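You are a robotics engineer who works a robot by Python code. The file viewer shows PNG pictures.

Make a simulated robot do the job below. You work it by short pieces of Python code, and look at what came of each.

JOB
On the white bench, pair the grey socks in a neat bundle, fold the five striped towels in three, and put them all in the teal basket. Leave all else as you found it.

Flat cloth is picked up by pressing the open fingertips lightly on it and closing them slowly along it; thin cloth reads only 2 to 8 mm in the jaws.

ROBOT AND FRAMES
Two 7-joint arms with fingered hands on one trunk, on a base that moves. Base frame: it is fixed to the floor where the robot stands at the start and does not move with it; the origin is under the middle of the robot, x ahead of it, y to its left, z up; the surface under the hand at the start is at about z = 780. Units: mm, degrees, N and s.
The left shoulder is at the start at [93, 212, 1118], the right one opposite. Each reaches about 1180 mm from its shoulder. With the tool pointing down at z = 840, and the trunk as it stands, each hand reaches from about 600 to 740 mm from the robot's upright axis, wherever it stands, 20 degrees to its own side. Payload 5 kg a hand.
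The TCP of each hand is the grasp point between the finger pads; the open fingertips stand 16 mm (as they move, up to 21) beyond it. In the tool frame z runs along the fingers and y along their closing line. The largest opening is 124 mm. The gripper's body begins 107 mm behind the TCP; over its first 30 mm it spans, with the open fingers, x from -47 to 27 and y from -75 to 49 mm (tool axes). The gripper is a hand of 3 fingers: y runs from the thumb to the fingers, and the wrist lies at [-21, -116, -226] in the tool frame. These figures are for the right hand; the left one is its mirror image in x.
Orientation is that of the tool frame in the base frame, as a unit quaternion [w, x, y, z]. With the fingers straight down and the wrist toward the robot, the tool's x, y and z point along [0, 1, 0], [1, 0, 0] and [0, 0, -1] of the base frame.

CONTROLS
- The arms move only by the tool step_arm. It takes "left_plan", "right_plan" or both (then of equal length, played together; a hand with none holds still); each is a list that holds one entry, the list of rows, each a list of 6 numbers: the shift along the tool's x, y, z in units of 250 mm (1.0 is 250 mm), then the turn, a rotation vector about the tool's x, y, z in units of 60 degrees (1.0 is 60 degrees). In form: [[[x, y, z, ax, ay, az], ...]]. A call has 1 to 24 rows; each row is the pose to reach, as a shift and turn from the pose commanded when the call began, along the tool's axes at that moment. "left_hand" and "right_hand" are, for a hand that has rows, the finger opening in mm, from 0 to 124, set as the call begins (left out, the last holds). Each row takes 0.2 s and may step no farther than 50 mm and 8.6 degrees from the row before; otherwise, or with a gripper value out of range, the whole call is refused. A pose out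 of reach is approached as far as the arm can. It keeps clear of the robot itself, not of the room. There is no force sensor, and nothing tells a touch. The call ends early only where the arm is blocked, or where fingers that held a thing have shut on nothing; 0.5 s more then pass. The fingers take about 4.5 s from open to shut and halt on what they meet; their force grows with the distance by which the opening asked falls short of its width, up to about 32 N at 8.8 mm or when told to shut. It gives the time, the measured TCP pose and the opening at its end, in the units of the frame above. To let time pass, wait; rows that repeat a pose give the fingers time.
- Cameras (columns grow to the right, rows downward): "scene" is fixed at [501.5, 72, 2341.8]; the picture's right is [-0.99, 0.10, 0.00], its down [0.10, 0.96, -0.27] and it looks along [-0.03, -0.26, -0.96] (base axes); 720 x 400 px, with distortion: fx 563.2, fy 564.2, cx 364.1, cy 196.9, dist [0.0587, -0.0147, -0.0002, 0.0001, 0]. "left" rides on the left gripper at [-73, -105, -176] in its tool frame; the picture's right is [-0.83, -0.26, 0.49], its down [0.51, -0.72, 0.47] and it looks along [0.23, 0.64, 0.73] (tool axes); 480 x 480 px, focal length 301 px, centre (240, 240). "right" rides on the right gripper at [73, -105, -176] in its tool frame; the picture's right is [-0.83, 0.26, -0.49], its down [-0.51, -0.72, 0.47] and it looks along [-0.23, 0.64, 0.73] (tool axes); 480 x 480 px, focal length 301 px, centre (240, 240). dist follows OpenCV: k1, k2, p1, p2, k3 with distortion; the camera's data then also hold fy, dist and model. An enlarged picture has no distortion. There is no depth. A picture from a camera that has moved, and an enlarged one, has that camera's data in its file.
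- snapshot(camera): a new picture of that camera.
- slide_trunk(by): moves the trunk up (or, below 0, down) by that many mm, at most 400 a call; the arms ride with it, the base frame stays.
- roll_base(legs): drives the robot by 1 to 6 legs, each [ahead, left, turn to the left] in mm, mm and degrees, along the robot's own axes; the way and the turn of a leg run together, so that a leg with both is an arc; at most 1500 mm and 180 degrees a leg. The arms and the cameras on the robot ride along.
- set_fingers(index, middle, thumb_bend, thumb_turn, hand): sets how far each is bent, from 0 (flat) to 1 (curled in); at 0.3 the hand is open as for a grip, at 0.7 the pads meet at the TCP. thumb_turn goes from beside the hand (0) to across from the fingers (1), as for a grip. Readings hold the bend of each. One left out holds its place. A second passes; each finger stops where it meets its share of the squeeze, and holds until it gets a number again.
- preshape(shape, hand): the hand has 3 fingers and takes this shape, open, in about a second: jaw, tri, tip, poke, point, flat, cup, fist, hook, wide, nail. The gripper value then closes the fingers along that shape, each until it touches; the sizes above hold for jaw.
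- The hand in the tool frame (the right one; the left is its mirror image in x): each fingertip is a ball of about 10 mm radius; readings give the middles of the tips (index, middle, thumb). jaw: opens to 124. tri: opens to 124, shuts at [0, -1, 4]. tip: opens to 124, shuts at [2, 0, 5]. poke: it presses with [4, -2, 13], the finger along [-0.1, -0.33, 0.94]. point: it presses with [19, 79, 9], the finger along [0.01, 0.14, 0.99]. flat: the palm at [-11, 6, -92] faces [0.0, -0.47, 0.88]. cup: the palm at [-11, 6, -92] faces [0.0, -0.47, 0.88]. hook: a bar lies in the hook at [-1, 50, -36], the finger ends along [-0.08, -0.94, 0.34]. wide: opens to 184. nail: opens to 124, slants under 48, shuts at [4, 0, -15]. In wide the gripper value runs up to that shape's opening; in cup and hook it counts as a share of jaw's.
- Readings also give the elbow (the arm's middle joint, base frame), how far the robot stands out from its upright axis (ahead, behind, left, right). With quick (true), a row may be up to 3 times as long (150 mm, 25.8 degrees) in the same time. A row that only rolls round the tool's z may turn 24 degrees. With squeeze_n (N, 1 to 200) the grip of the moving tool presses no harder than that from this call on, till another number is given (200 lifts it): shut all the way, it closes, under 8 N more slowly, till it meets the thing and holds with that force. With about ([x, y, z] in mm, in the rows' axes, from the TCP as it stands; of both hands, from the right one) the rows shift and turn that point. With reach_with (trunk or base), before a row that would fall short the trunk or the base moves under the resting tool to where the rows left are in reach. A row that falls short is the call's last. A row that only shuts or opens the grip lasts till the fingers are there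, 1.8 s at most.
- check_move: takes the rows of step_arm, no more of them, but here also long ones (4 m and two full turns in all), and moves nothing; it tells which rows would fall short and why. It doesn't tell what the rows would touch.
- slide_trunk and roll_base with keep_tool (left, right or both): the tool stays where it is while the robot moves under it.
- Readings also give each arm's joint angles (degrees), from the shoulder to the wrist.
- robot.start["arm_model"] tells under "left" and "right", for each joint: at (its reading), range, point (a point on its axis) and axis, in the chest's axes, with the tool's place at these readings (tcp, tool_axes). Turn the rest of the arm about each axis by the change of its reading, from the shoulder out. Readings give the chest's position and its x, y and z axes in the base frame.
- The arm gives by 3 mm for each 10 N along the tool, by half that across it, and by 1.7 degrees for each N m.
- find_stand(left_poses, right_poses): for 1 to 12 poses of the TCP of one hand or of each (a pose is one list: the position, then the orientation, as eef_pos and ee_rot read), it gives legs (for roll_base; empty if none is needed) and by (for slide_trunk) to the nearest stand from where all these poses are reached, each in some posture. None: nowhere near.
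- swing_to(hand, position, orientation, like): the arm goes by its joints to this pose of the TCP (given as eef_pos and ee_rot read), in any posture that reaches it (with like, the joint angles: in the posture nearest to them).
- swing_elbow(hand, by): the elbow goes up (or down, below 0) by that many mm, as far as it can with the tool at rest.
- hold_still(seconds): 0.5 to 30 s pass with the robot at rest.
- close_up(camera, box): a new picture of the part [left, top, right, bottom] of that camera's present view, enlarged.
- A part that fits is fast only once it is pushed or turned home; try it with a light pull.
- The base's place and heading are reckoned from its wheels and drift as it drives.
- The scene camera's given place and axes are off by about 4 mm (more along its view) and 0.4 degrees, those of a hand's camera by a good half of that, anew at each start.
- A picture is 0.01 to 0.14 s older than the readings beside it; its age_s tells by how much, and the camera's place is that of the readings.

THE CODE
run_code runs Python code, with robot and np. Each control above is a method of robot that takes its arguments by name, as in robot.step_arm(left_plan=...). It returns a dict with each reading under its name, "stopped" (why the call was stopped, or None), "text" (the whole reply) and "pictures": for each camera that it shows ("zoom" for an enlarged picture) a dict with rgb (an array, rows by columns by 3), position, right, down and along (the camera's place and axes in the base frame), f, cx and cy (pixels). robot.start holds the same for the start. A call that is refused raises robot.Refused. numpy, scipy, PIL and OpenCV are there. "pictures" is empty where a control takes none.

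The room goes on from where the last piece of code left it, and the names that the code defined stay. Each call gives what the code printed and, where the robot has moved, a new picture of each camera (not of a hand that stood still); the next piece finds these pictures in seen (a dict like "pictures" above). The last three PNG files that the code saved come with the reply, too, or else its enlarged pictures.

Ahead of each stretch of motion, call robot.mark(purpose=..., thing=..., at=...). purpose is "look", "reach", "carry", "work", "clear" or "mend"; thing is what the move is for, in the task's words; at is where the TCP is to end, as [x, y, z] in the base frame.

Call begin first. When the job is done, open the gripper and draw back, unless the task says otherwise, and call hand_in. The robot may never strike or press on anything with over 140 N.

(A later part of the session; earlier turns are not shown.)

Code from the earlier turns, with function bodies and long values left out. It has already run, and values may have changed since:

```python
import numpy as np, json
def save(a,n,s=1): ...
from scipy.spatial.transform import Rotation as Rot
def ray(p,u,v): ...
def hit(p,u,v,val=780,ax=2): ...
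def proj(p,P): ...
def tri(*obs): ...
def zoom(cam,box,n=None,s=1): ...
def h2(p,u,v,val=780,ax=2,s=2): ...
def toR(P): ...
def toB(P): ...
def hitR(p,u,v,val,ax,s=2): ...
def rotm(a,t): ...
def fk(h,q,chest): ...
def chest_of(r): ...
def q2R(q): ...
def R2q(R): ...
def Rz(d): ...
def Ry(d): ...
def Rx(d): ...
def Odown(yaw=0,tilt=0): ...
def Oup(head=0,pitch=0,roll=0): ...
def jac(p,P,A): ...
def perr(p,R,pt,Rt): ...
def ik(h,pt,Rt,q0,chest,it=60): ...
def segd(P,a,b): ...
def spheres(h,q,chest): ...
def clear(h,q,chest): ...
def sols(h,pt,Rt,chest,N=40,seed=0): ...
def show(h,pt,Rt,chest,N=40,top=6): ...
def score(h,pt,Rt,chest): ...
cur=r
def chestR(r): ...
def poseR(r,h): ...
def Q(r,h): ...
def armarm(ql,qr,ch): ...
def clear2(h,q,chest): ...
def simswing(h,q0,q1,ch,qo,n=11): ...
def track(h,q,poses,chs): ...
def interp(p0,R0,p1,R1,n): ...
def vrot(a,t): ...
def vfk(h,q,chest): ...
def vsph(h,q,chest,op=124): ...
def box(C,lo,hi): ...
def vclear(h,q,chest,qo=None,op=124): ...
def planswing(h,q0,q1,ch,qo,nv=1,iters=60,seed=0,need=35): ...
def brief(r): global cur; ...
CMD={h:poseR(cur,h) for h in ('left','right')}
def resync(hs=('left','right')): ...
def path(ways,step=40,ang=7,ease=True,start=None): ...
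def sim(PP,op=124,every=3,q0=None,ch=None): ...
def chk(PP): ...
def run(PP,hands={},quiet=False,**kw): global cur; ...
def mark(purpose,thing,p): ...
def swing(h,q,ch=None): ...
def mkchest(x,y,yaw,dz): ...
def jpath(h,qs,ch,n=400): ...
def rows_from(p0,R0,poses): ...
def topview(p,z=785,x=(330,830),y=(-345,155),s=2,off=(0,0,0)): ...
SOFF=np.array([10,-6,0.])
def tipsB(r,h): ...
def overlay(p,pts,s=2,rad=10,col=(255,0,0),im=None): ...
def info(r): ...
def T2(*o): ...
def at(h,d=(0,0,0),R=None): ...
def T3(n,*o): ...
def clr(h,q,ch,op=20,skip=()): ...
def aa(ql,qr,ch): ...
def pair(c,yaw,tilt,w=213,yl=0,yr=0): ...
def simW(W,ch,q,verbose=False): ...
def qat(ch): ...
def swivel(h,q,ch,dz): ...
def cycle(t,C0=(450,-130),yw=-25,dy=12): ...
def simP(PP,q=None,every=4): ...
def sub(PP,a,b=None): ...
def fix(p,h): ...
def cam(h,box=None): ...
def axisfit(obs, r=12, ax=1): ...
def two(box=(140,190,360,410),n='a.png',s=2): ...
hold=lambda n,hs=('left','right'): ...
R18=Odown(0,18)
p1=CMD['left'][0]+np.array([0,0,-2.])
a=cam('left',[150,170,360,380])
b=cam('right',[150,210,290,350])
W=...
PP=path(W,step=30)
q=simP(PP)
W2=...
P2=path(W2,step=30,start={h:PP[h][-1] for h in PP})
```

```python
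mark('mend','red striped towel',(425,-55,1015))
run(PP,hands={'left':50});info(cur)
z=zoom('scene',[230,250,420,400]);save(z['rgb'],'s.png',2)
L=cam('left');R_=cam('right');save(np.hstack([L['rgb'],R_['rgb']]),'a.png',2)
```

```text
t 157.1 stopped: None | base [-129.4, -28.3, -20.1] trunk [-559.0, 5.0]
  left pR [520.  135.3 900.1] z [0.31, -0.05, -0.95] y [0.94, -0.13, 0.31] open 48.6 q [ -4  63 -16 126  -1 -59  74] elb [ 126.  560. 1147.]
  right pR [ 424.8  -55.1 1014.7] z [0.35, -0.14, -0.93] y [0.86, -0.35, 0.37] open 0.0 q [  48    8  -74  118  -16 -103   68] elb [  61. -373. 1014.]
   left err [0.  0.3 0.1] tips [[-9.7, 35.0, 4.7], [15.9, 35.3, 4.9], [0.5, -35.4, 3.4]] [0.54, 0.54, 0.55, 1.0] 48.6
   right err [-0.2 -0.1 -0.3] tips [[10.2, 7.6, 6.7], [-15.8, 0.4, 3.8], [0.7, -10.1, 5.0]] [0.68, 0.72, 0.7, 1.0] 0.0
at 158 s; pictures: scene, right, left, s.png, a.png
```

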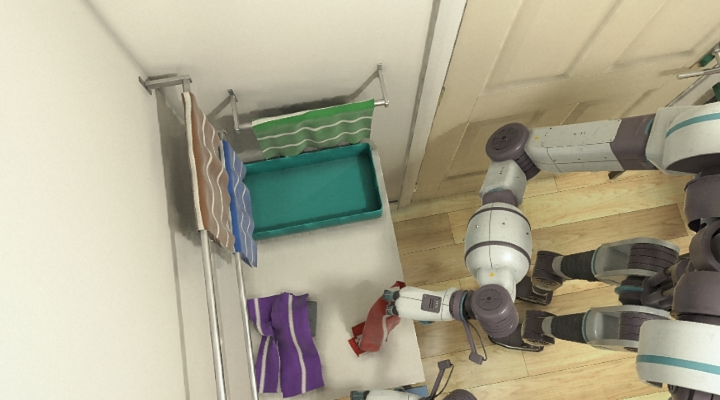

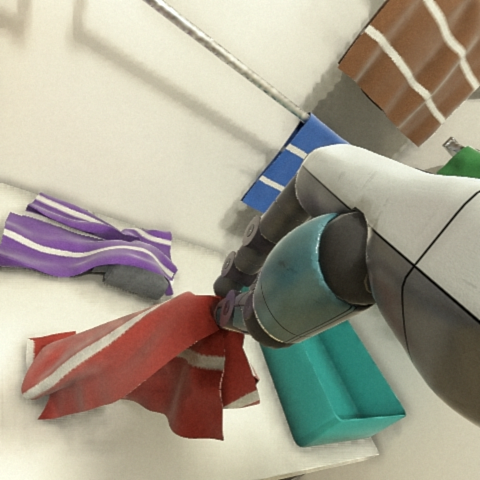

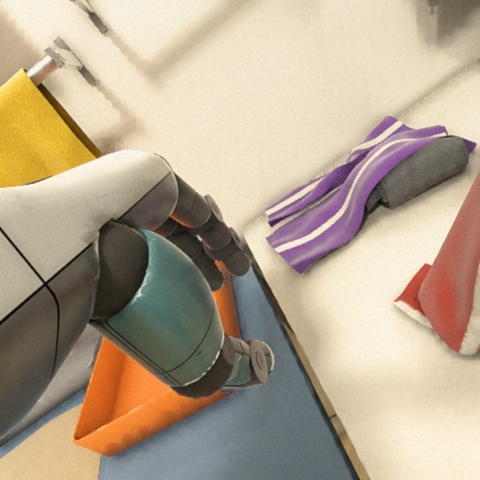

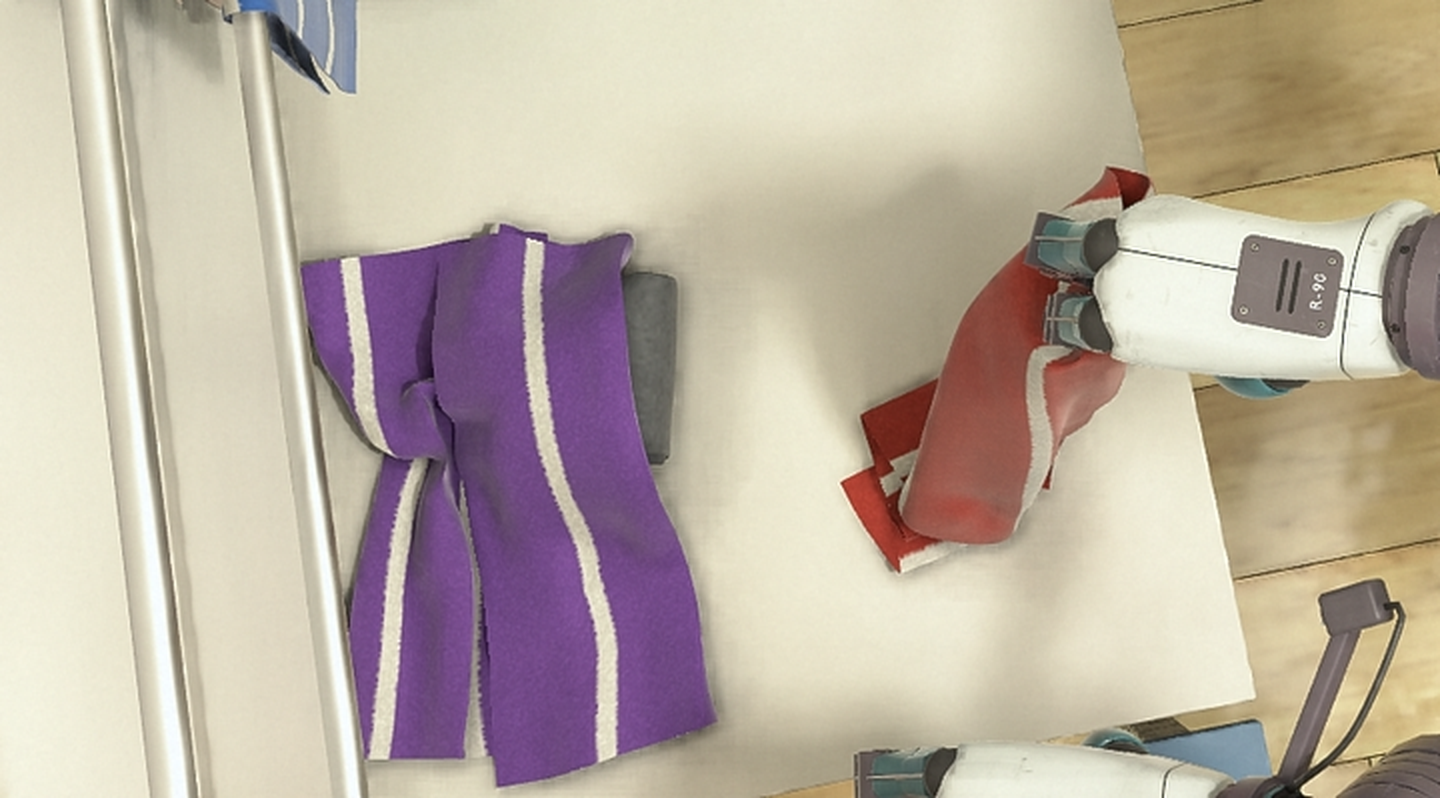

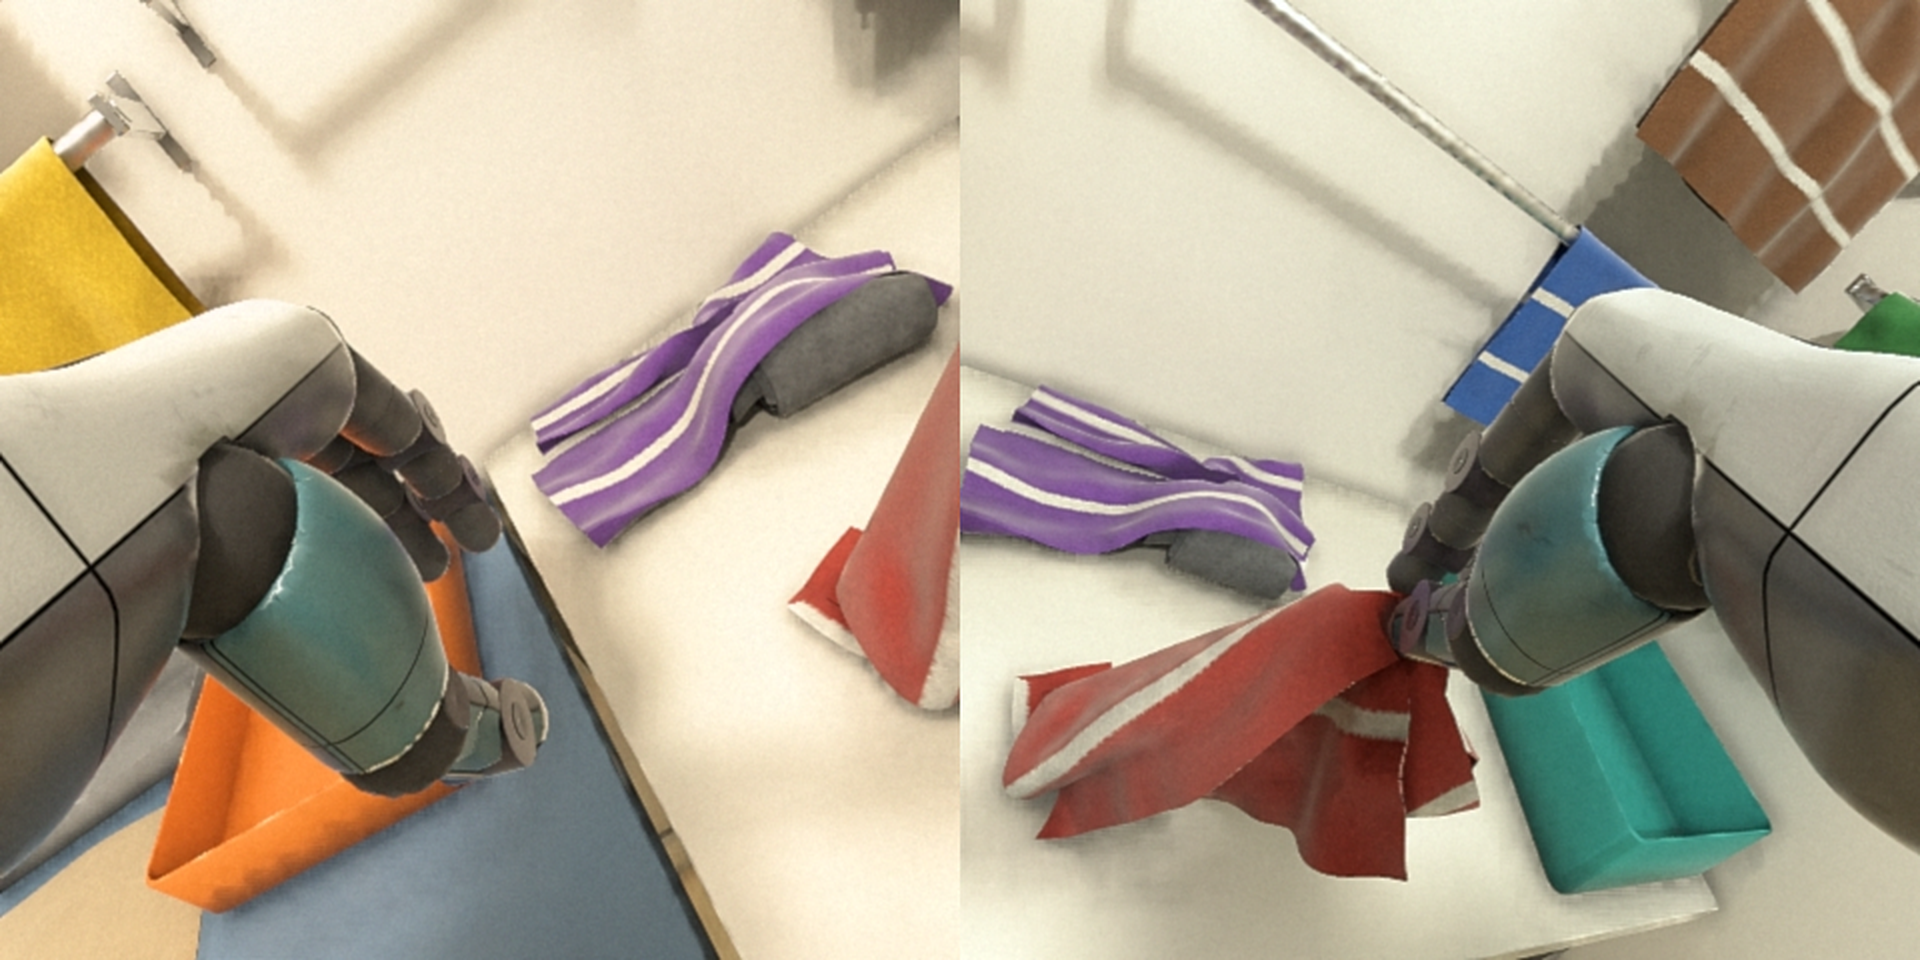

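```python
def shifted(p,off=SOFF):
    q=dict(p);q['position']=np.array(p['position'])+toB(np.array(off,float));return q
zs=shifted(z)
T3('hemL',(R_,1037-960,838),(zs,1048,490))
T3('lowcorner',(R_,1015-960,675),(zs,841,482),(L,851,527))
T3('lowcorner2',(R_,1110-960,662),(zs,861,413))
T3('stripe end',(R_,1012-960,795),(zs,1012,540),(L,935,712))
T3('lowstripe',(R_,1014-960,730),(zs,900,573),(L,789,606))
b=cam('right',[0,270,280,460]);save(b['rgb'],'b.png',2);z2=zoom('scene',[320,270,420,370]);save(z2['rgb'],'s.png',2);print(b['rgb'].shape)
```

```text
hemL           [451.7  12.4 761.1] [2.6, 2.6]
lowcorner      [545.1   7.7 783.6] [39.7, 21.3, 19.6]
lowcorner2     [542.3 -22.9 779. ] [21.3, 21.3]
stripe end     [471.8  28.3 774.5] [5.1, 3.0, 6.1]
lowstripe      [527.4  35.4 769.1] [20.0, 4.4, 16.5]
(480, 480, 3)
at 158 s; pictures: b.png, s.png
```

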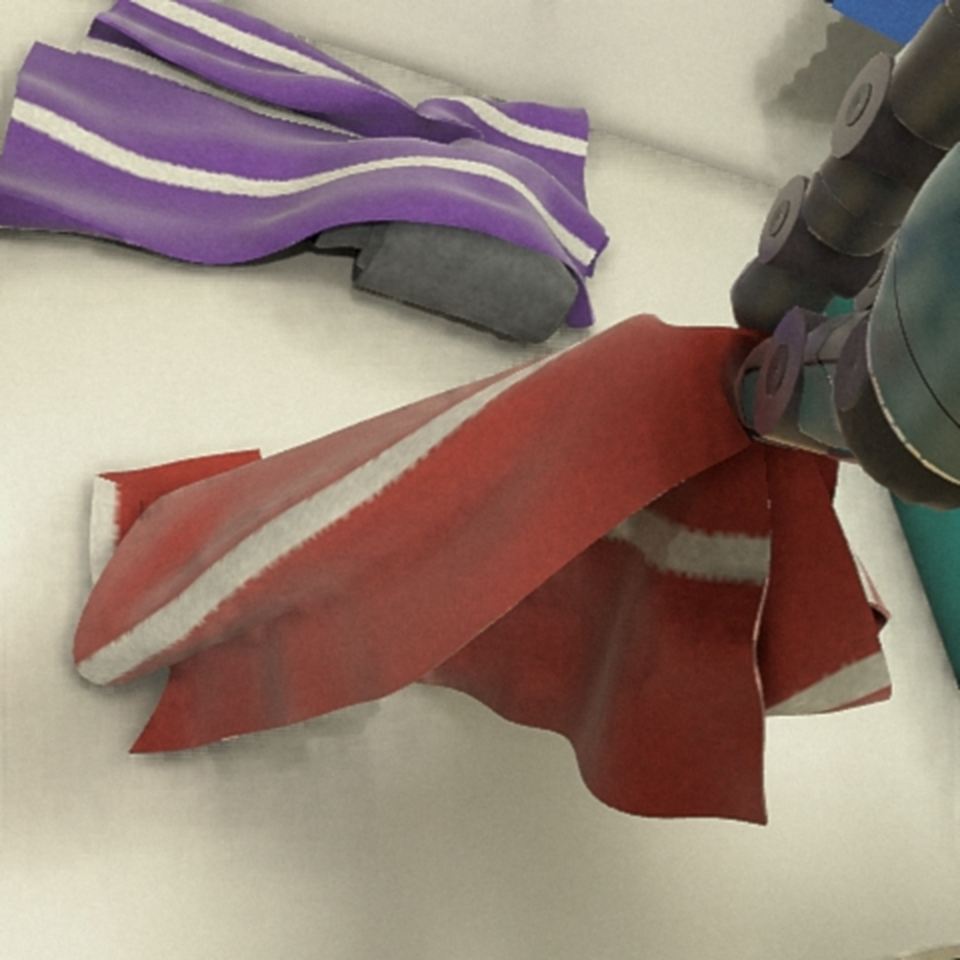

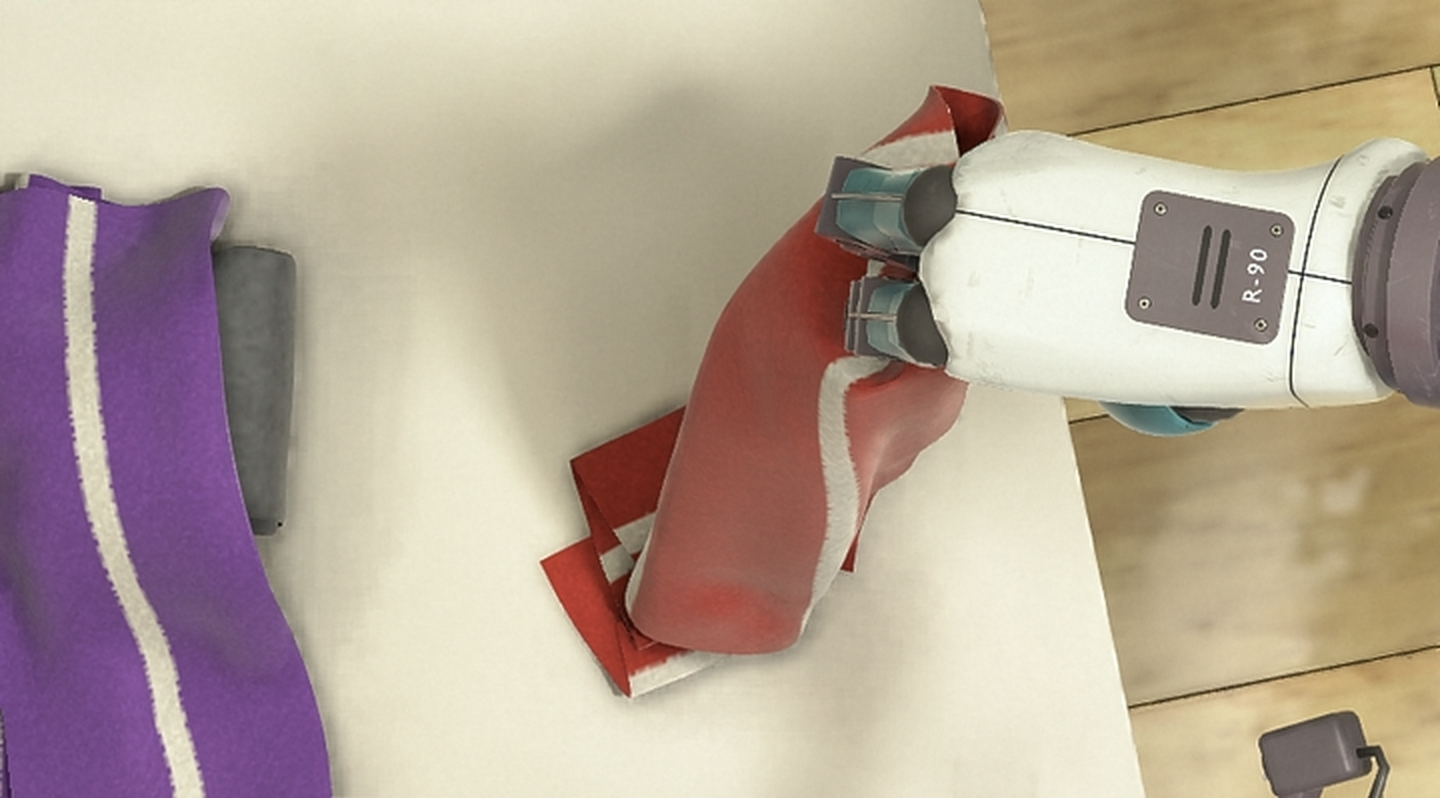

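```python
def Rx(a): return Rot.from_euler('x',a,degrees=True).as_matrix()
for yaw,tilt,lean in [(-10,10,-35),(-10,10,-45),(-20,15,-40),(0,15,-40),(-25,10,-30)]:
    Rg=Rx(lean)@Odown(yaw,tilt);g=np.array((492,8,822.))
    PP=path({'left':[(g-70*Rg[:,2],Rg),(g,Rg)]},step=30);print(yaw,tilt,lean);simP(PP)
for u,v in [(838,570),(870,650),(920,705),(955,350)]:
    print([np.round(hitR(L,u,v,X,0)).astype(int).tolist() for X in (470,490,510,528)])
im=topview(z2,z=800,x=(360,600),y=(-140,100),s=4,off=SOFF);save(im,'t.png',1)
```

```text
-10 10 -35
sim n 10 e 0 clear (60, 'bench', 'th', 'l', 9) lim (17, 'l', 4, 1) arms (54, 'fore0', 'cam', 0) |q6|min 28
    [ -5  48 -18 114   0 -28  85] [  48    8  -74  118  -16 -103   68] Relb [  61. -373. 1014.]
-10 10 -45
sim n 11 e 0 clear (54, 'bench', 'th', 'l', 10) lim (18, 'l', 4, 0) arms (57, 'fore0', 'cam', 0) |q6|min 17
    [ -7  46 -15 110  -1 -17  91] [  48    8  -74  118  -16 -103   68] Relb [  61. -373. 1014.]
-20 15 -40
sim n 11 e 0 clear (49, 'bench', 'th', 'l', 10) lim (17, 'l', 4, 1) arms (58, 'fore0', 'cam', 0) |q6|min 11
    [ -9  43 -13 109 -13 -11  90] [  48    8  -74  118  -16 -103   68] Relb [  61. -373. 1014.]
0 15 -40
sim n 11 e 0 clear (59, 'bench', 'th', 'l', 10) lim (16, 'l', 4, 2) arms (53, 'cam', 'cam', 3) |q6|min 34
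    [ -8  40 -14 115  -8 -34  94] [  48    8  -74  118  -16 -103   68] Relb [  61. -373. 1014.]
-25 10 -30
sim n 10 e 0 clear (58, 'bench', 'th', 'l', 9) lim (18, 'l', 4, 0) arms (55, 'fore0', 'cam', 0) |q6|min 18
    [ -2  54 -23 111   0 -18  78] [  48    8  -74  118  -16 -103   68] Relb [  61. -373. 1014.]
[[470, 37, 880], [490, 28, 852], [510, 19, 824], [528, 12, 799]]
[[470, 37, 838], [490, 29, 803], [510, 20, 768], [528, 12, 736]]
[[470, 29, 793], [490, 18, 750], [510, 8, 707], [528, -1, 668]]
[[470, -8, 925], [490, -24, 905], [510, -41, 885], [528, -56, 867]]
at 158 s; pictures: t.png
```

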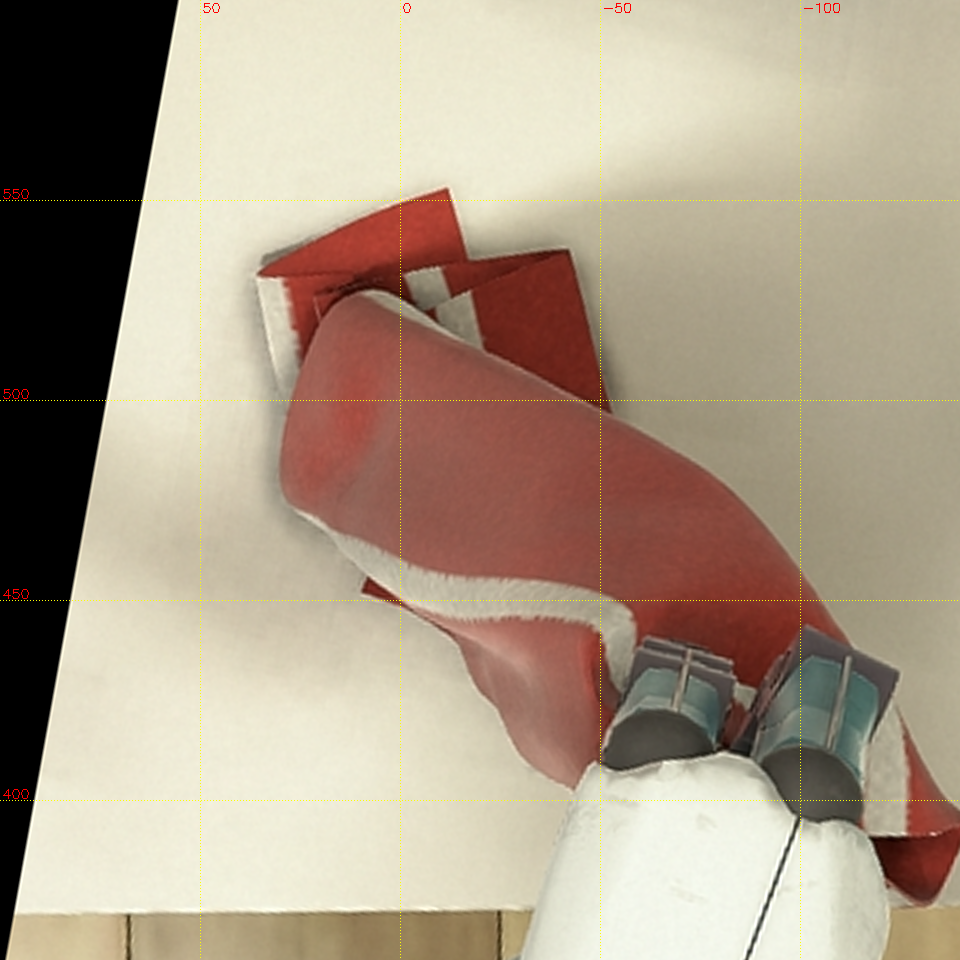

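```python
Rg=Rx(-35)@Odown(-10,10);g=np.array((491,6,822.))
mark('mend','red striped towel, left edge',g)
PP=path({'left':[(g-55*Rg[:,2],Rg)]},step=30);simP(PP)
run(PP,hands={'left':80});print(toR(tipsB(cur,'left')))
L2=cam('left');tp=toB(np.array([g+Rg@np.array(t) for t in cur['left_fingertips']]+[g]))
save(np.hstack([overlay(L2,tp,col=(0,255,0)),overlay(R_,toB(toR(tp)+[5,0,-8]),col=(0,255,0))]),'a.png',1)
```

```text
sim n 7 e 0 clear (104, 'bench', 'th', 'l', 6) lim (18, 'l', 4, 0) arms (55, 'fore0', 'cam', 0) |q6|min 30
    [-10  53 -13 120   3 -30  87] [  48    8  -74  118  -16 -103   68] Relb [  61. -373. 1014.]
t 159.5 stopped: None | base [-129.4, -28.4, -20.1] trunk [-559.0, 5.0]
  left pR [481.1  38.9 866. ] z [0.17, -0.59, -0.79] y [0.97, -0.04, 0.24] open 81.2 q [-10  53 -13 120   3 -30  87] elb [  67.  538. 1085.]
  right pR [ 424.5  -54.9 1015.1] z [0.34, -0.14, -0.93] y [0.86, -0.35, 0.37] open 0.0 q [  48    8  -74  118  -16 -103   68] elb [  62. -373. 1015.]
[[527.2  27.3 878.8]
 [531.8  46.5 864.5]
 [432.5  38.7 850.3]]
at 160 s; pictures: scene, left, a.png
```

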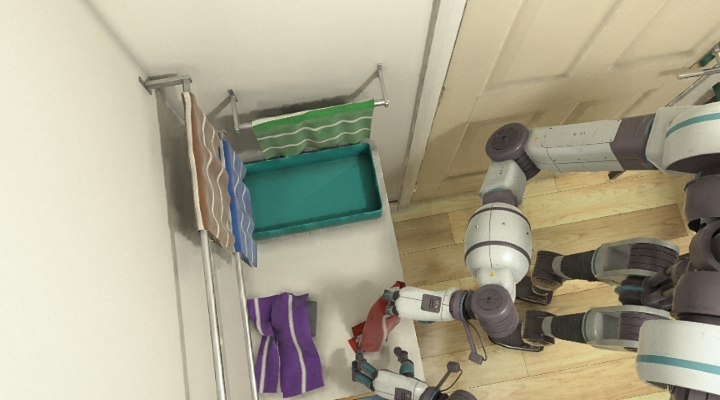

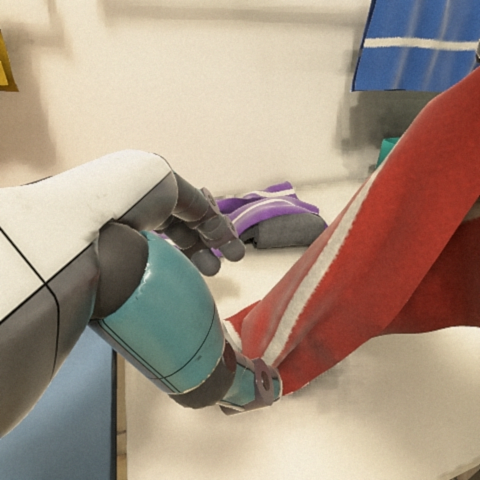

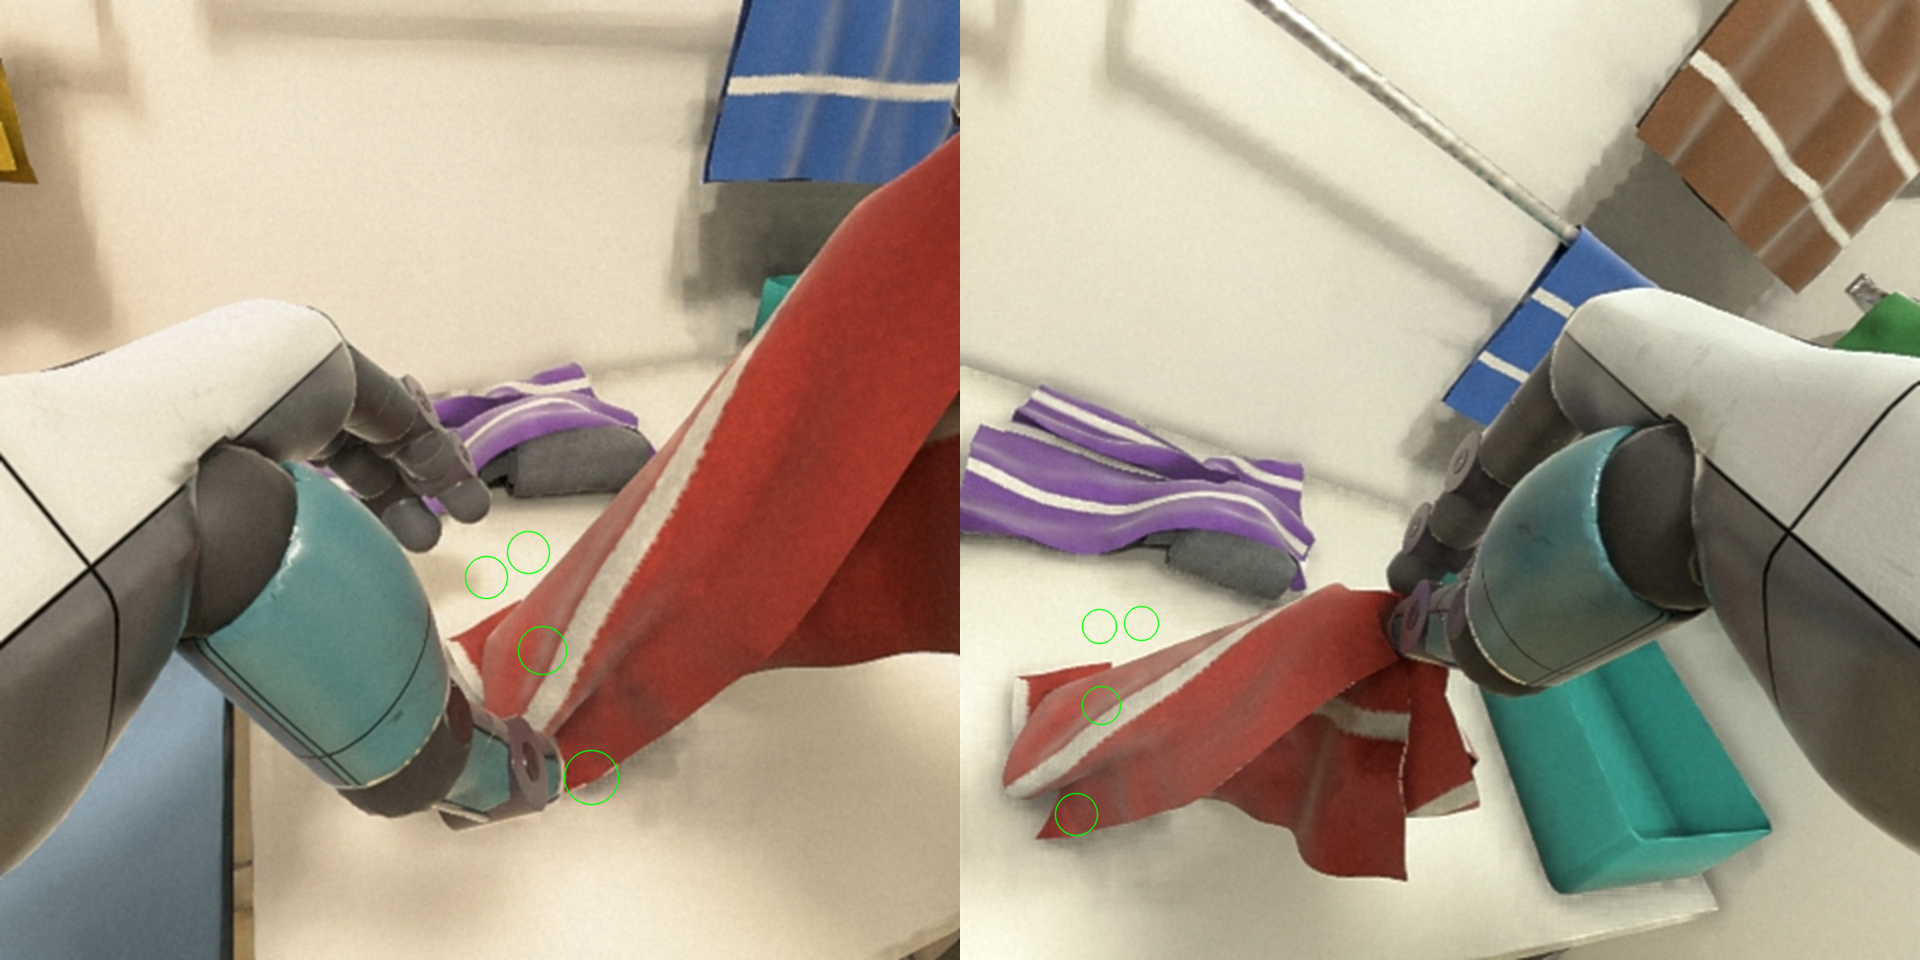

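```python
for u,v in [(487,690),(487,650),(530,595),(620,490),(540,715),(590,620),(660,510)]:
    print((u,v),[np.round(hitR(L2,u,v,X,0)).astype(int).tolist() for X in (455,470,490,505,520)])
for u,v in [(1003,780),(1030,730),(1075,690),(1170,645),(1050,775),(1130,715)]:
    print((u,v),[np.round(hitR(R_,u-960,v,X,0)+[-5,0,8]).astype(int).tolist() for X in (460,475,495,510,525)])
```

```text
(487, 690) [[455, 43, 856], [470, 38, 834], [490, 30, 806], [505, 25, 785], [520, 19, 764]]
(487, 650) [[455, 44, 875], [470, 38, 856], [490, 31, 832], [505, 25, 813], [520, 20, 794]]
(530, 595) [[455, 31, 894], [470, 24, 878], [490, 14, 857], [505, 7, 841], [520, 0, 825]]
(620, 490) [[455, 6, 927], [470, -4, 915], [490, -18, 899], [505, -28, 887], [520, -38, 875]]
(540, 715) [[455, 23, 834], [470, 15, 810], [490, 4, 778], [505, -4, 754], [520, -12, 730]]
(590, 620) [[455, 9, 877], [470, -1, 859], [490, -14, 834], [505, -24, 816], [520, -34, 798]]
(660, 510) [[455, -9, 917], [470, -21, 904], [490, -37, 886], [505, -49, 873], [520, -61, 860]]
(1003, 780) [[455, 40, 813], [470, 37, 782], [490, 33, 741], [505, 31, 710], [520, 28, 679]]
(1030, 730) [[455, 39, 858], [470, 36, 831], [490, 32, 795], [505, 29, 768], [520, 26, 741]]
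(1075, 690) [[455, 30, 891], [470, 27, 867], [490, 22, 835], [505, 18, 811], [520, 14, 788]]
(1170, 645) [[455, 5, 929], [470, -1, 908], [490, -9, 881], [505, -15, 861], [520, -21, 841]]
(1050, 775) [[455, 22, 819], [470, 18, 788], [490, 12, 748], [505, 7, 717], [520, 3, 687]]
(1130, 715) [[455, 4, 875], [470, -2, 850], [490, -10, 816], [505, -16, 791], [520, -23, 766]]
at 160 s; pictures: none, as the robot has not moved
```

```python
g=np.array((489,2,820.))
PP=path({'left':[(g,Rg)]},step=20)
run(PP,hands={'left':70},quiet=True)
run(hold(13,('left',)),hands={'left':0},squeeze_n=10);info(cur)
a=cam('left',[150,190,370,410]);b=cam('right',[0,270,220,490-10]);save(np.hstack([a['rgb'],b['rgb']]),'a.png',2)
```

```text
t 166.3 stopped: None | base [-129.4, -28.4, -20.1] trunk [-559.0, 5.0]
  left pR [489.1   2.1 820.7] z [0.17, -0.59, -0.79] y [0.97, -0.04, 0.24] open 0.0 q [ -5  46 -18 114   0 -29  83] elb [  67.  495. 1037.]
  right pR [ 424.4  -54.9 1015. ] z [0.34, -0.14, -0.93] y [0.86, -0.35, 0.37] open 0.0 q [  48    8  -74  118  -16 -103   68] elb [  62. -373. 1014.]
   left err [0.1 0.1 0.7] tips [[-8.1, 8.5, 6.2], [15.7, 7.0, 6.3], [-0.4, -15.6, 4.9]] [0.68, 0.7, 0.7, 1.0] 0.0
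   right err [-0.6  0.1  0. ] tips [[10.2, 7.6, 6.7], [-15.8, 0.4, 3.8], [0.7, -10.1, 5.0]] [0.68, 0.72, 0.7, 1.0] 0.0
at 166 s; pictures: scene, left, a.png
```

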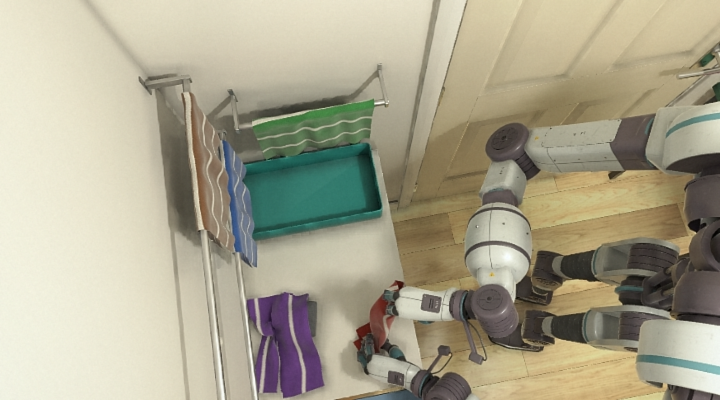

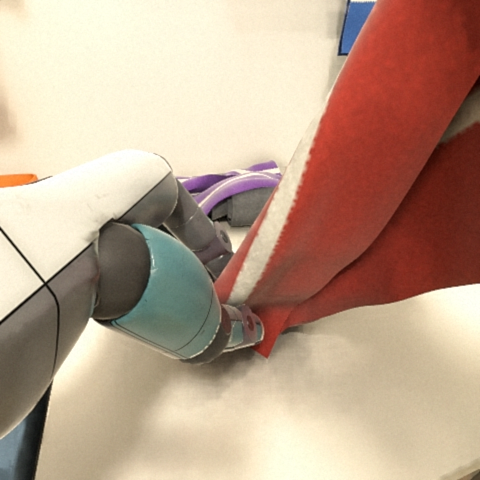

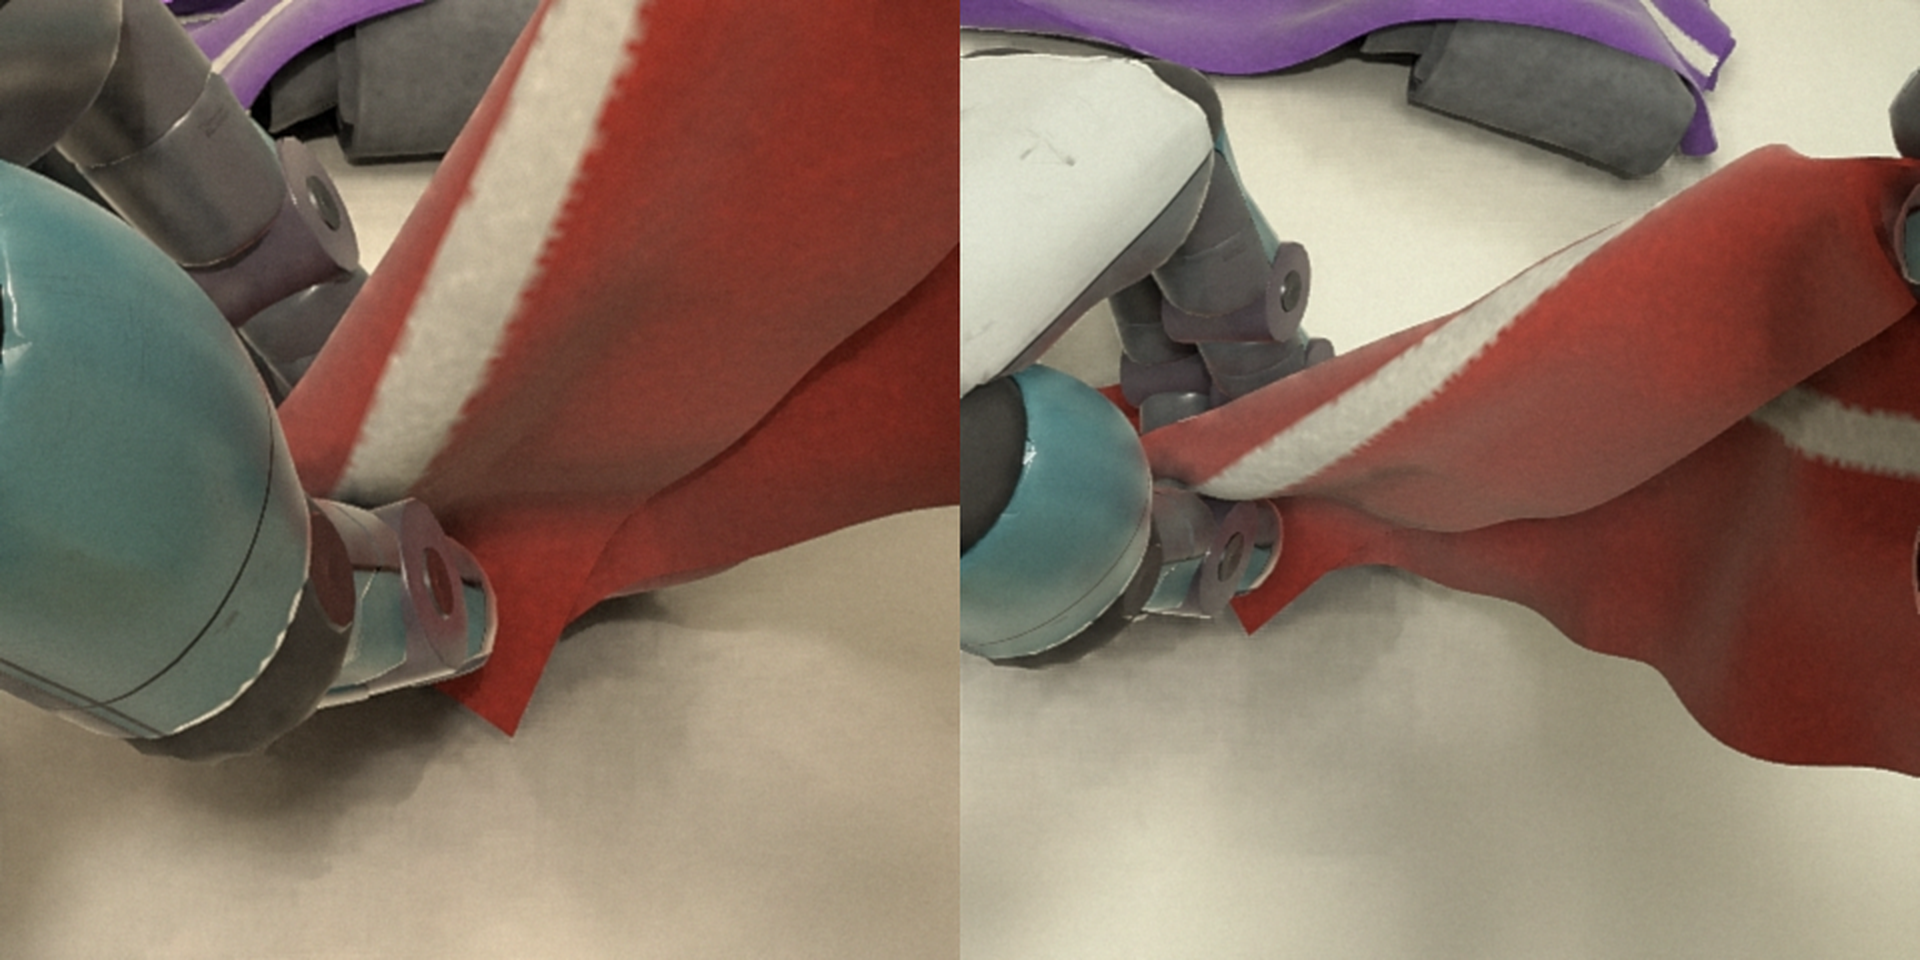

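```python
def fixdist(PP,d):
    n=len(PP['left']);d=np.broadcast_to(d,(n,));out={'left':[],'right':[]}
    for (a,Ra),(b,Rb),dd in zip(PP['left'],PP['right'],d):
        m=(a+b)/2;e=(a-b)/np.linalg.norm(a-b);out['left'].append((m+e*dd/2,Ra));out['right'].append((m-e*dd/2,Rb))
    return out
W={'left':[((485,35,920),Rx(-28)@Odown(-8,12)),((470,45,1020),Rx(-18)@Odown(-6,16)),((455,45,1105),Rx(-12)@Odown(-5,20))],
   'right':[((440,-120,1055),Odown(-22,22)),((448,-152,1095),Odown(-22,22)),((450,-165,1130),Odown(-22,22))]}
PP=path(W,step=30);PP=fixdist(PP,212);q=simP(PP)
W2={'left':[((520,45,1060),Rx(-12)@Odown(-5,20)),((690,45,850),Rx(-12)@Odown(-5,20))],'right':[((520,-165,1085),Odown(-18,22)),((700,-165,860),Odown(-10,20))]}
P2=path(W2,step=30,start={h:PP[h][-1] for h in PP});q2=simP(P2,q)
```

```text
sim n 12 e 22 clear (33, 'wallY', 'elbow', 'r', 10) lim (0, 'l', 4, 9) arms (9, 'cam', 'cam', 11) |q6|min 30
    [ 16  67 -19 144  15 -79  82] [  56   14  -61  124   -2 -104   60] Relb [  77. -446. 1070.]
sim n 15 e 13 clear (33, 'wallY', 'elbow', 'r', 0) lim (0, 'l', 4, 0) arms (13, 'cam', 'cam', 0) |q6|min 45
    [ 23  49 -32  98   0 -45  76] [ 56   3 -66  68  -2 -50  59] Relb [ 122. -360. 1064.]
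at 166 s; pictures: none, as the robot has not moved
```

```python
def trial(c,yaw,tilt,yl,yr,zl=1100,zr=1125,ln=-8):
    u=Rz(yaw)@np.array([1.,0,0]);c=np.array([*c,0.]);
    def pr(s,zl,zr,t):
        (a,Ra),(b,Rb)=pair(c+u*s,yaw,t,212,yl,yr);return (a+[0,0,zl],Rx(ln)@Ra),(b+[0,0,zr],Rb)
    A=pr(0,zl,zr,tilt);B=pr(60,zl-50,zr-50,tilt+5);C=pr(285,845,860,20)
    W={'left':[((490,15,920),Rx(-28)@Odown(-8,8)),((A[0][0]+[10,5,-75]),Rx(-8)@A[0][1]),A[0]],'right':[((430,-130,1055),Odown(-22,16)),(A[1][0]+[5,20,-30],A[1][1]),A[1]]}
    PP=fixdist(path(W,step=30),212);q=simP(PP)
    P2=path({'left':[B[0],C[0]],'right':[B[1],C[1]]},step=30,start={h:PP[h][-1] for h in PP});simP(P2,q);return PP,P2
for c,yaw,tilt,yl,yr in [((420,-100),-10,0,0,-10),((425,-110),-12,0,-5,-12),((415,-90),-8,-8,-5,-15),((425,-110),-12,-8,-8,-12)]:
    print(c,yaw,tilt,yl,yr);trial(c,yaw,tilt,yl,yr)
```

```text
(420, -100) -10 0 0 -10
sim n 12 e 0 clear (22, 'wallY', 'elbow', 'r', 11) lim (0, 'r', 6, 10) arms (33, 'cam', 'cam', 11) |q6|min 31
    [ 34  61 -26 140  40 -92  70] [  55   15  -48  123   22 -115   54] Relb [  72. -456. 1073.]
sim n 15 e 0 clear (19, 'wallY', 'elbow', 'r', 2) lim (2, 'r', 6, 0) arms (17, 'cam', 'cam', 14) |q6|min 46
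    [ 32  41 -36  91   0 -46  66] [ 52   7 -59  71  -7 -56  60] Relb [  92. -382. 1044.]
(425, -110) -12 0 -5 -12
sim n 12 e 0 clear (-2, 'wallY', 'elbow', 'r', 11) lim (0, 'r', 6, 8) arms (42, 'cam', 'cam', 11) |q6|min 31
    [ 35  62 -28 139  42 -86  65] [  58   18  -52  123   24 -115   61] Relb [  75. -480. 1097.]
sim n 15 e 0 clear (-4, 'wallY', 'elbow', 'r', 1) lim (2, 'r', 6, 0) arms (29, 'cam', 'cam', 14) |q6|min 40
    [ 33  40 -37  88   5 -40  58] [ 55   8 -64  70  -6 -58  67] Relb [ 100. -399. 1062.]
(415, -90) -8 -8 -5 -15
sim n 12 e 0 clear (-15, 'wallY', 'elbow', 'r', 11) lim (0, 'r', 6, 7) arms (44, 'cam', 'cam', 11) |q6|min 31
    [ 37  64 -27 138  51 -90  67] [  65   19  -56  119   37 -115   67] Relb [  97. -493. 1137.]
sim n 15 e 0 clear (-15, 'wallY', 'elbow', 'r', 0) lim (1, 'r', 6, 0) arms (25, 'cam', 'cam', 14) |q6|min 43
    [ 29  43 -35  92   3 -43  63] [ 59   7 -72  70  -4 -60  73] Relb [ 119. -398. 1081.]
(425, -110) -12 -8 -8 -12
sim n 12 e 0 clear (-20, 'wallY', 'elbow', 'r', 11) lim (0, 'r', 6, 7) arms (52, 'cam', 'cam', 11) |q6|min 31
    [ 41  62 -31 134  53 -87  60] [  64   19  -54  119   37 -115   66] Relb [  89. -498. 1132.]
sim n 15 e 0 clear (-21, 'wallY', 'elbow', 'r', 0) lim (1, 'r', 6, 0) arms (39, 'cam', 'cam', 13) |q6|min 37
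    [ 33  41 -37  88   8 -37  54] [ 58   9 -69  70  -4 -59  71] Relb [ 108. -411. 1077.]
at 166 s; pictures: none, as the robot has not moved
```

```python
Lh=lambda y,t,ln=-8:Rx(ln)@Odown(y,t)
W={'left':[((505,25,915),Lh(-8,12,-28)),((555,35,1020),Lh(-6,15,-16)),((620,32,1100),Lh(-5,18,-8))],
   'right':[((470,-120,1055),Odown(-22,22)),((545,-165,1095),Odown(-20,22)),((620,-180,1130),Odown(-18,22))]}
PP=fixdist(path(W,step=30),212);q=simP(PP)
W2={'left':[((640,32,1085),Lh(-5,18)),((520,32,960),Lh(-8,14)),((400,32,830),Lh(-12,10))],'right':[((640,-180,1110),Odown(-18,22)),((520,-180,985),Odown(-22,16)),((400,-180,830),Odown(-26,10))]}
P2=path(W2,step=30,start={h:PP[h][-1] for h in PP});q2=simP(P2,q)
```

```text
sim n 13 e 0 clear (36, 'frame', 'elbow', 'r', 10) lim (13, 'r', 6, 0) arms (14, 'cam', 'cam', 12) |q6|min 30
    [ 32  57 -24 124  20 -76  65] [ 63   9 -58  99   4 -85  55] Relb [ 137. -420. 1118.]
sim n 16 e 0 clear (35, 'wallY', 'elbow', 'r', 13) lim (14, 'l', 4, 9) arms (15, 'cam', 'cam', 0) |q6|min 61
    [ -1  55 -31 129  -7 -61  79] [ 37  21 -68 111  -9 -85  71] Relb [ -59. -443.  982.]
at 166 s; pictures: none, as the robot has not moved
```

```python
W={'left':[((505,25,915),Lh(-10,12,-28)),((555,35,1020),Lh(-11,15,-17)),((620,32,1100),Lh(-12,18,-10))],
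   'right':[((470,-120,1055),Odown(-22,22)),((545,-165,1095),Odown(-20,22)),((620,-180,1130),Odown(-18,22))]}
PP=fixdist(path(W,step=30),212);q=simP(PP)
mark('mend','red striped towel',(620,-74,1115))
run(PP,squeeze_n=25);info(cur)
z=zoom('scene',[220,230,420,400]);save(z['rgb'],'s.png',2)
L=cam('left');R_=cam('right');save(np.hstack([L['rgb'],R_['rgb']]),'a.png',2)
```

```text
sim n 13 e 0 clear (36, 'frame', 'elbow', 'r', 10) lim (13, 'r', 6, 0) arms (39, 'cam', 'cam', 12) |q6|min 30
    [ 30  62 -23 124  25 -66  63] [ 63   9 -58  99   4 -85  55] Relb [ 137. -420. 1118.]
t 169.4 stopped: None | base [-129.4, -28.4, -20.1] trunk [-559.0, 5.0]
  left pR [ 620.    30.8 1100.5] z [0.3, -0.23, -0.93] y [0.93, -0.14, 0.34] open 0.0 q [ 30  62 -23 124  25 -66  63] elb [ 244.  498. 1165.]
  right pR [ 620.  -178.7 1130.5] z [0.35, -0.12, -0.93] y [0.88, -0.29, 0.38] open 0.0 q [ 63   8 -58  99   4 -85  55] elb [ 138. -418. 1118.]
   left err [ 0.  -0.1  0.4] tips [[-9.2, 6.8, 6.0], [13.7, 6.9, 6.9], [-1.0, -15.4, 4.6]] [0.68, 0.7, 0.7, 1.0] 0.0
   right err [-0.   0.3  0.6] tips [[10.2, 7.6, 6.7], [-15.8, 0.4, 3.8], [0.7, -10.1, 5.0]] [0.69, 0.72, 0.7, 1.0] 0.0
at 170 s; pictures: scene, right, left, s.png, a.png
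```

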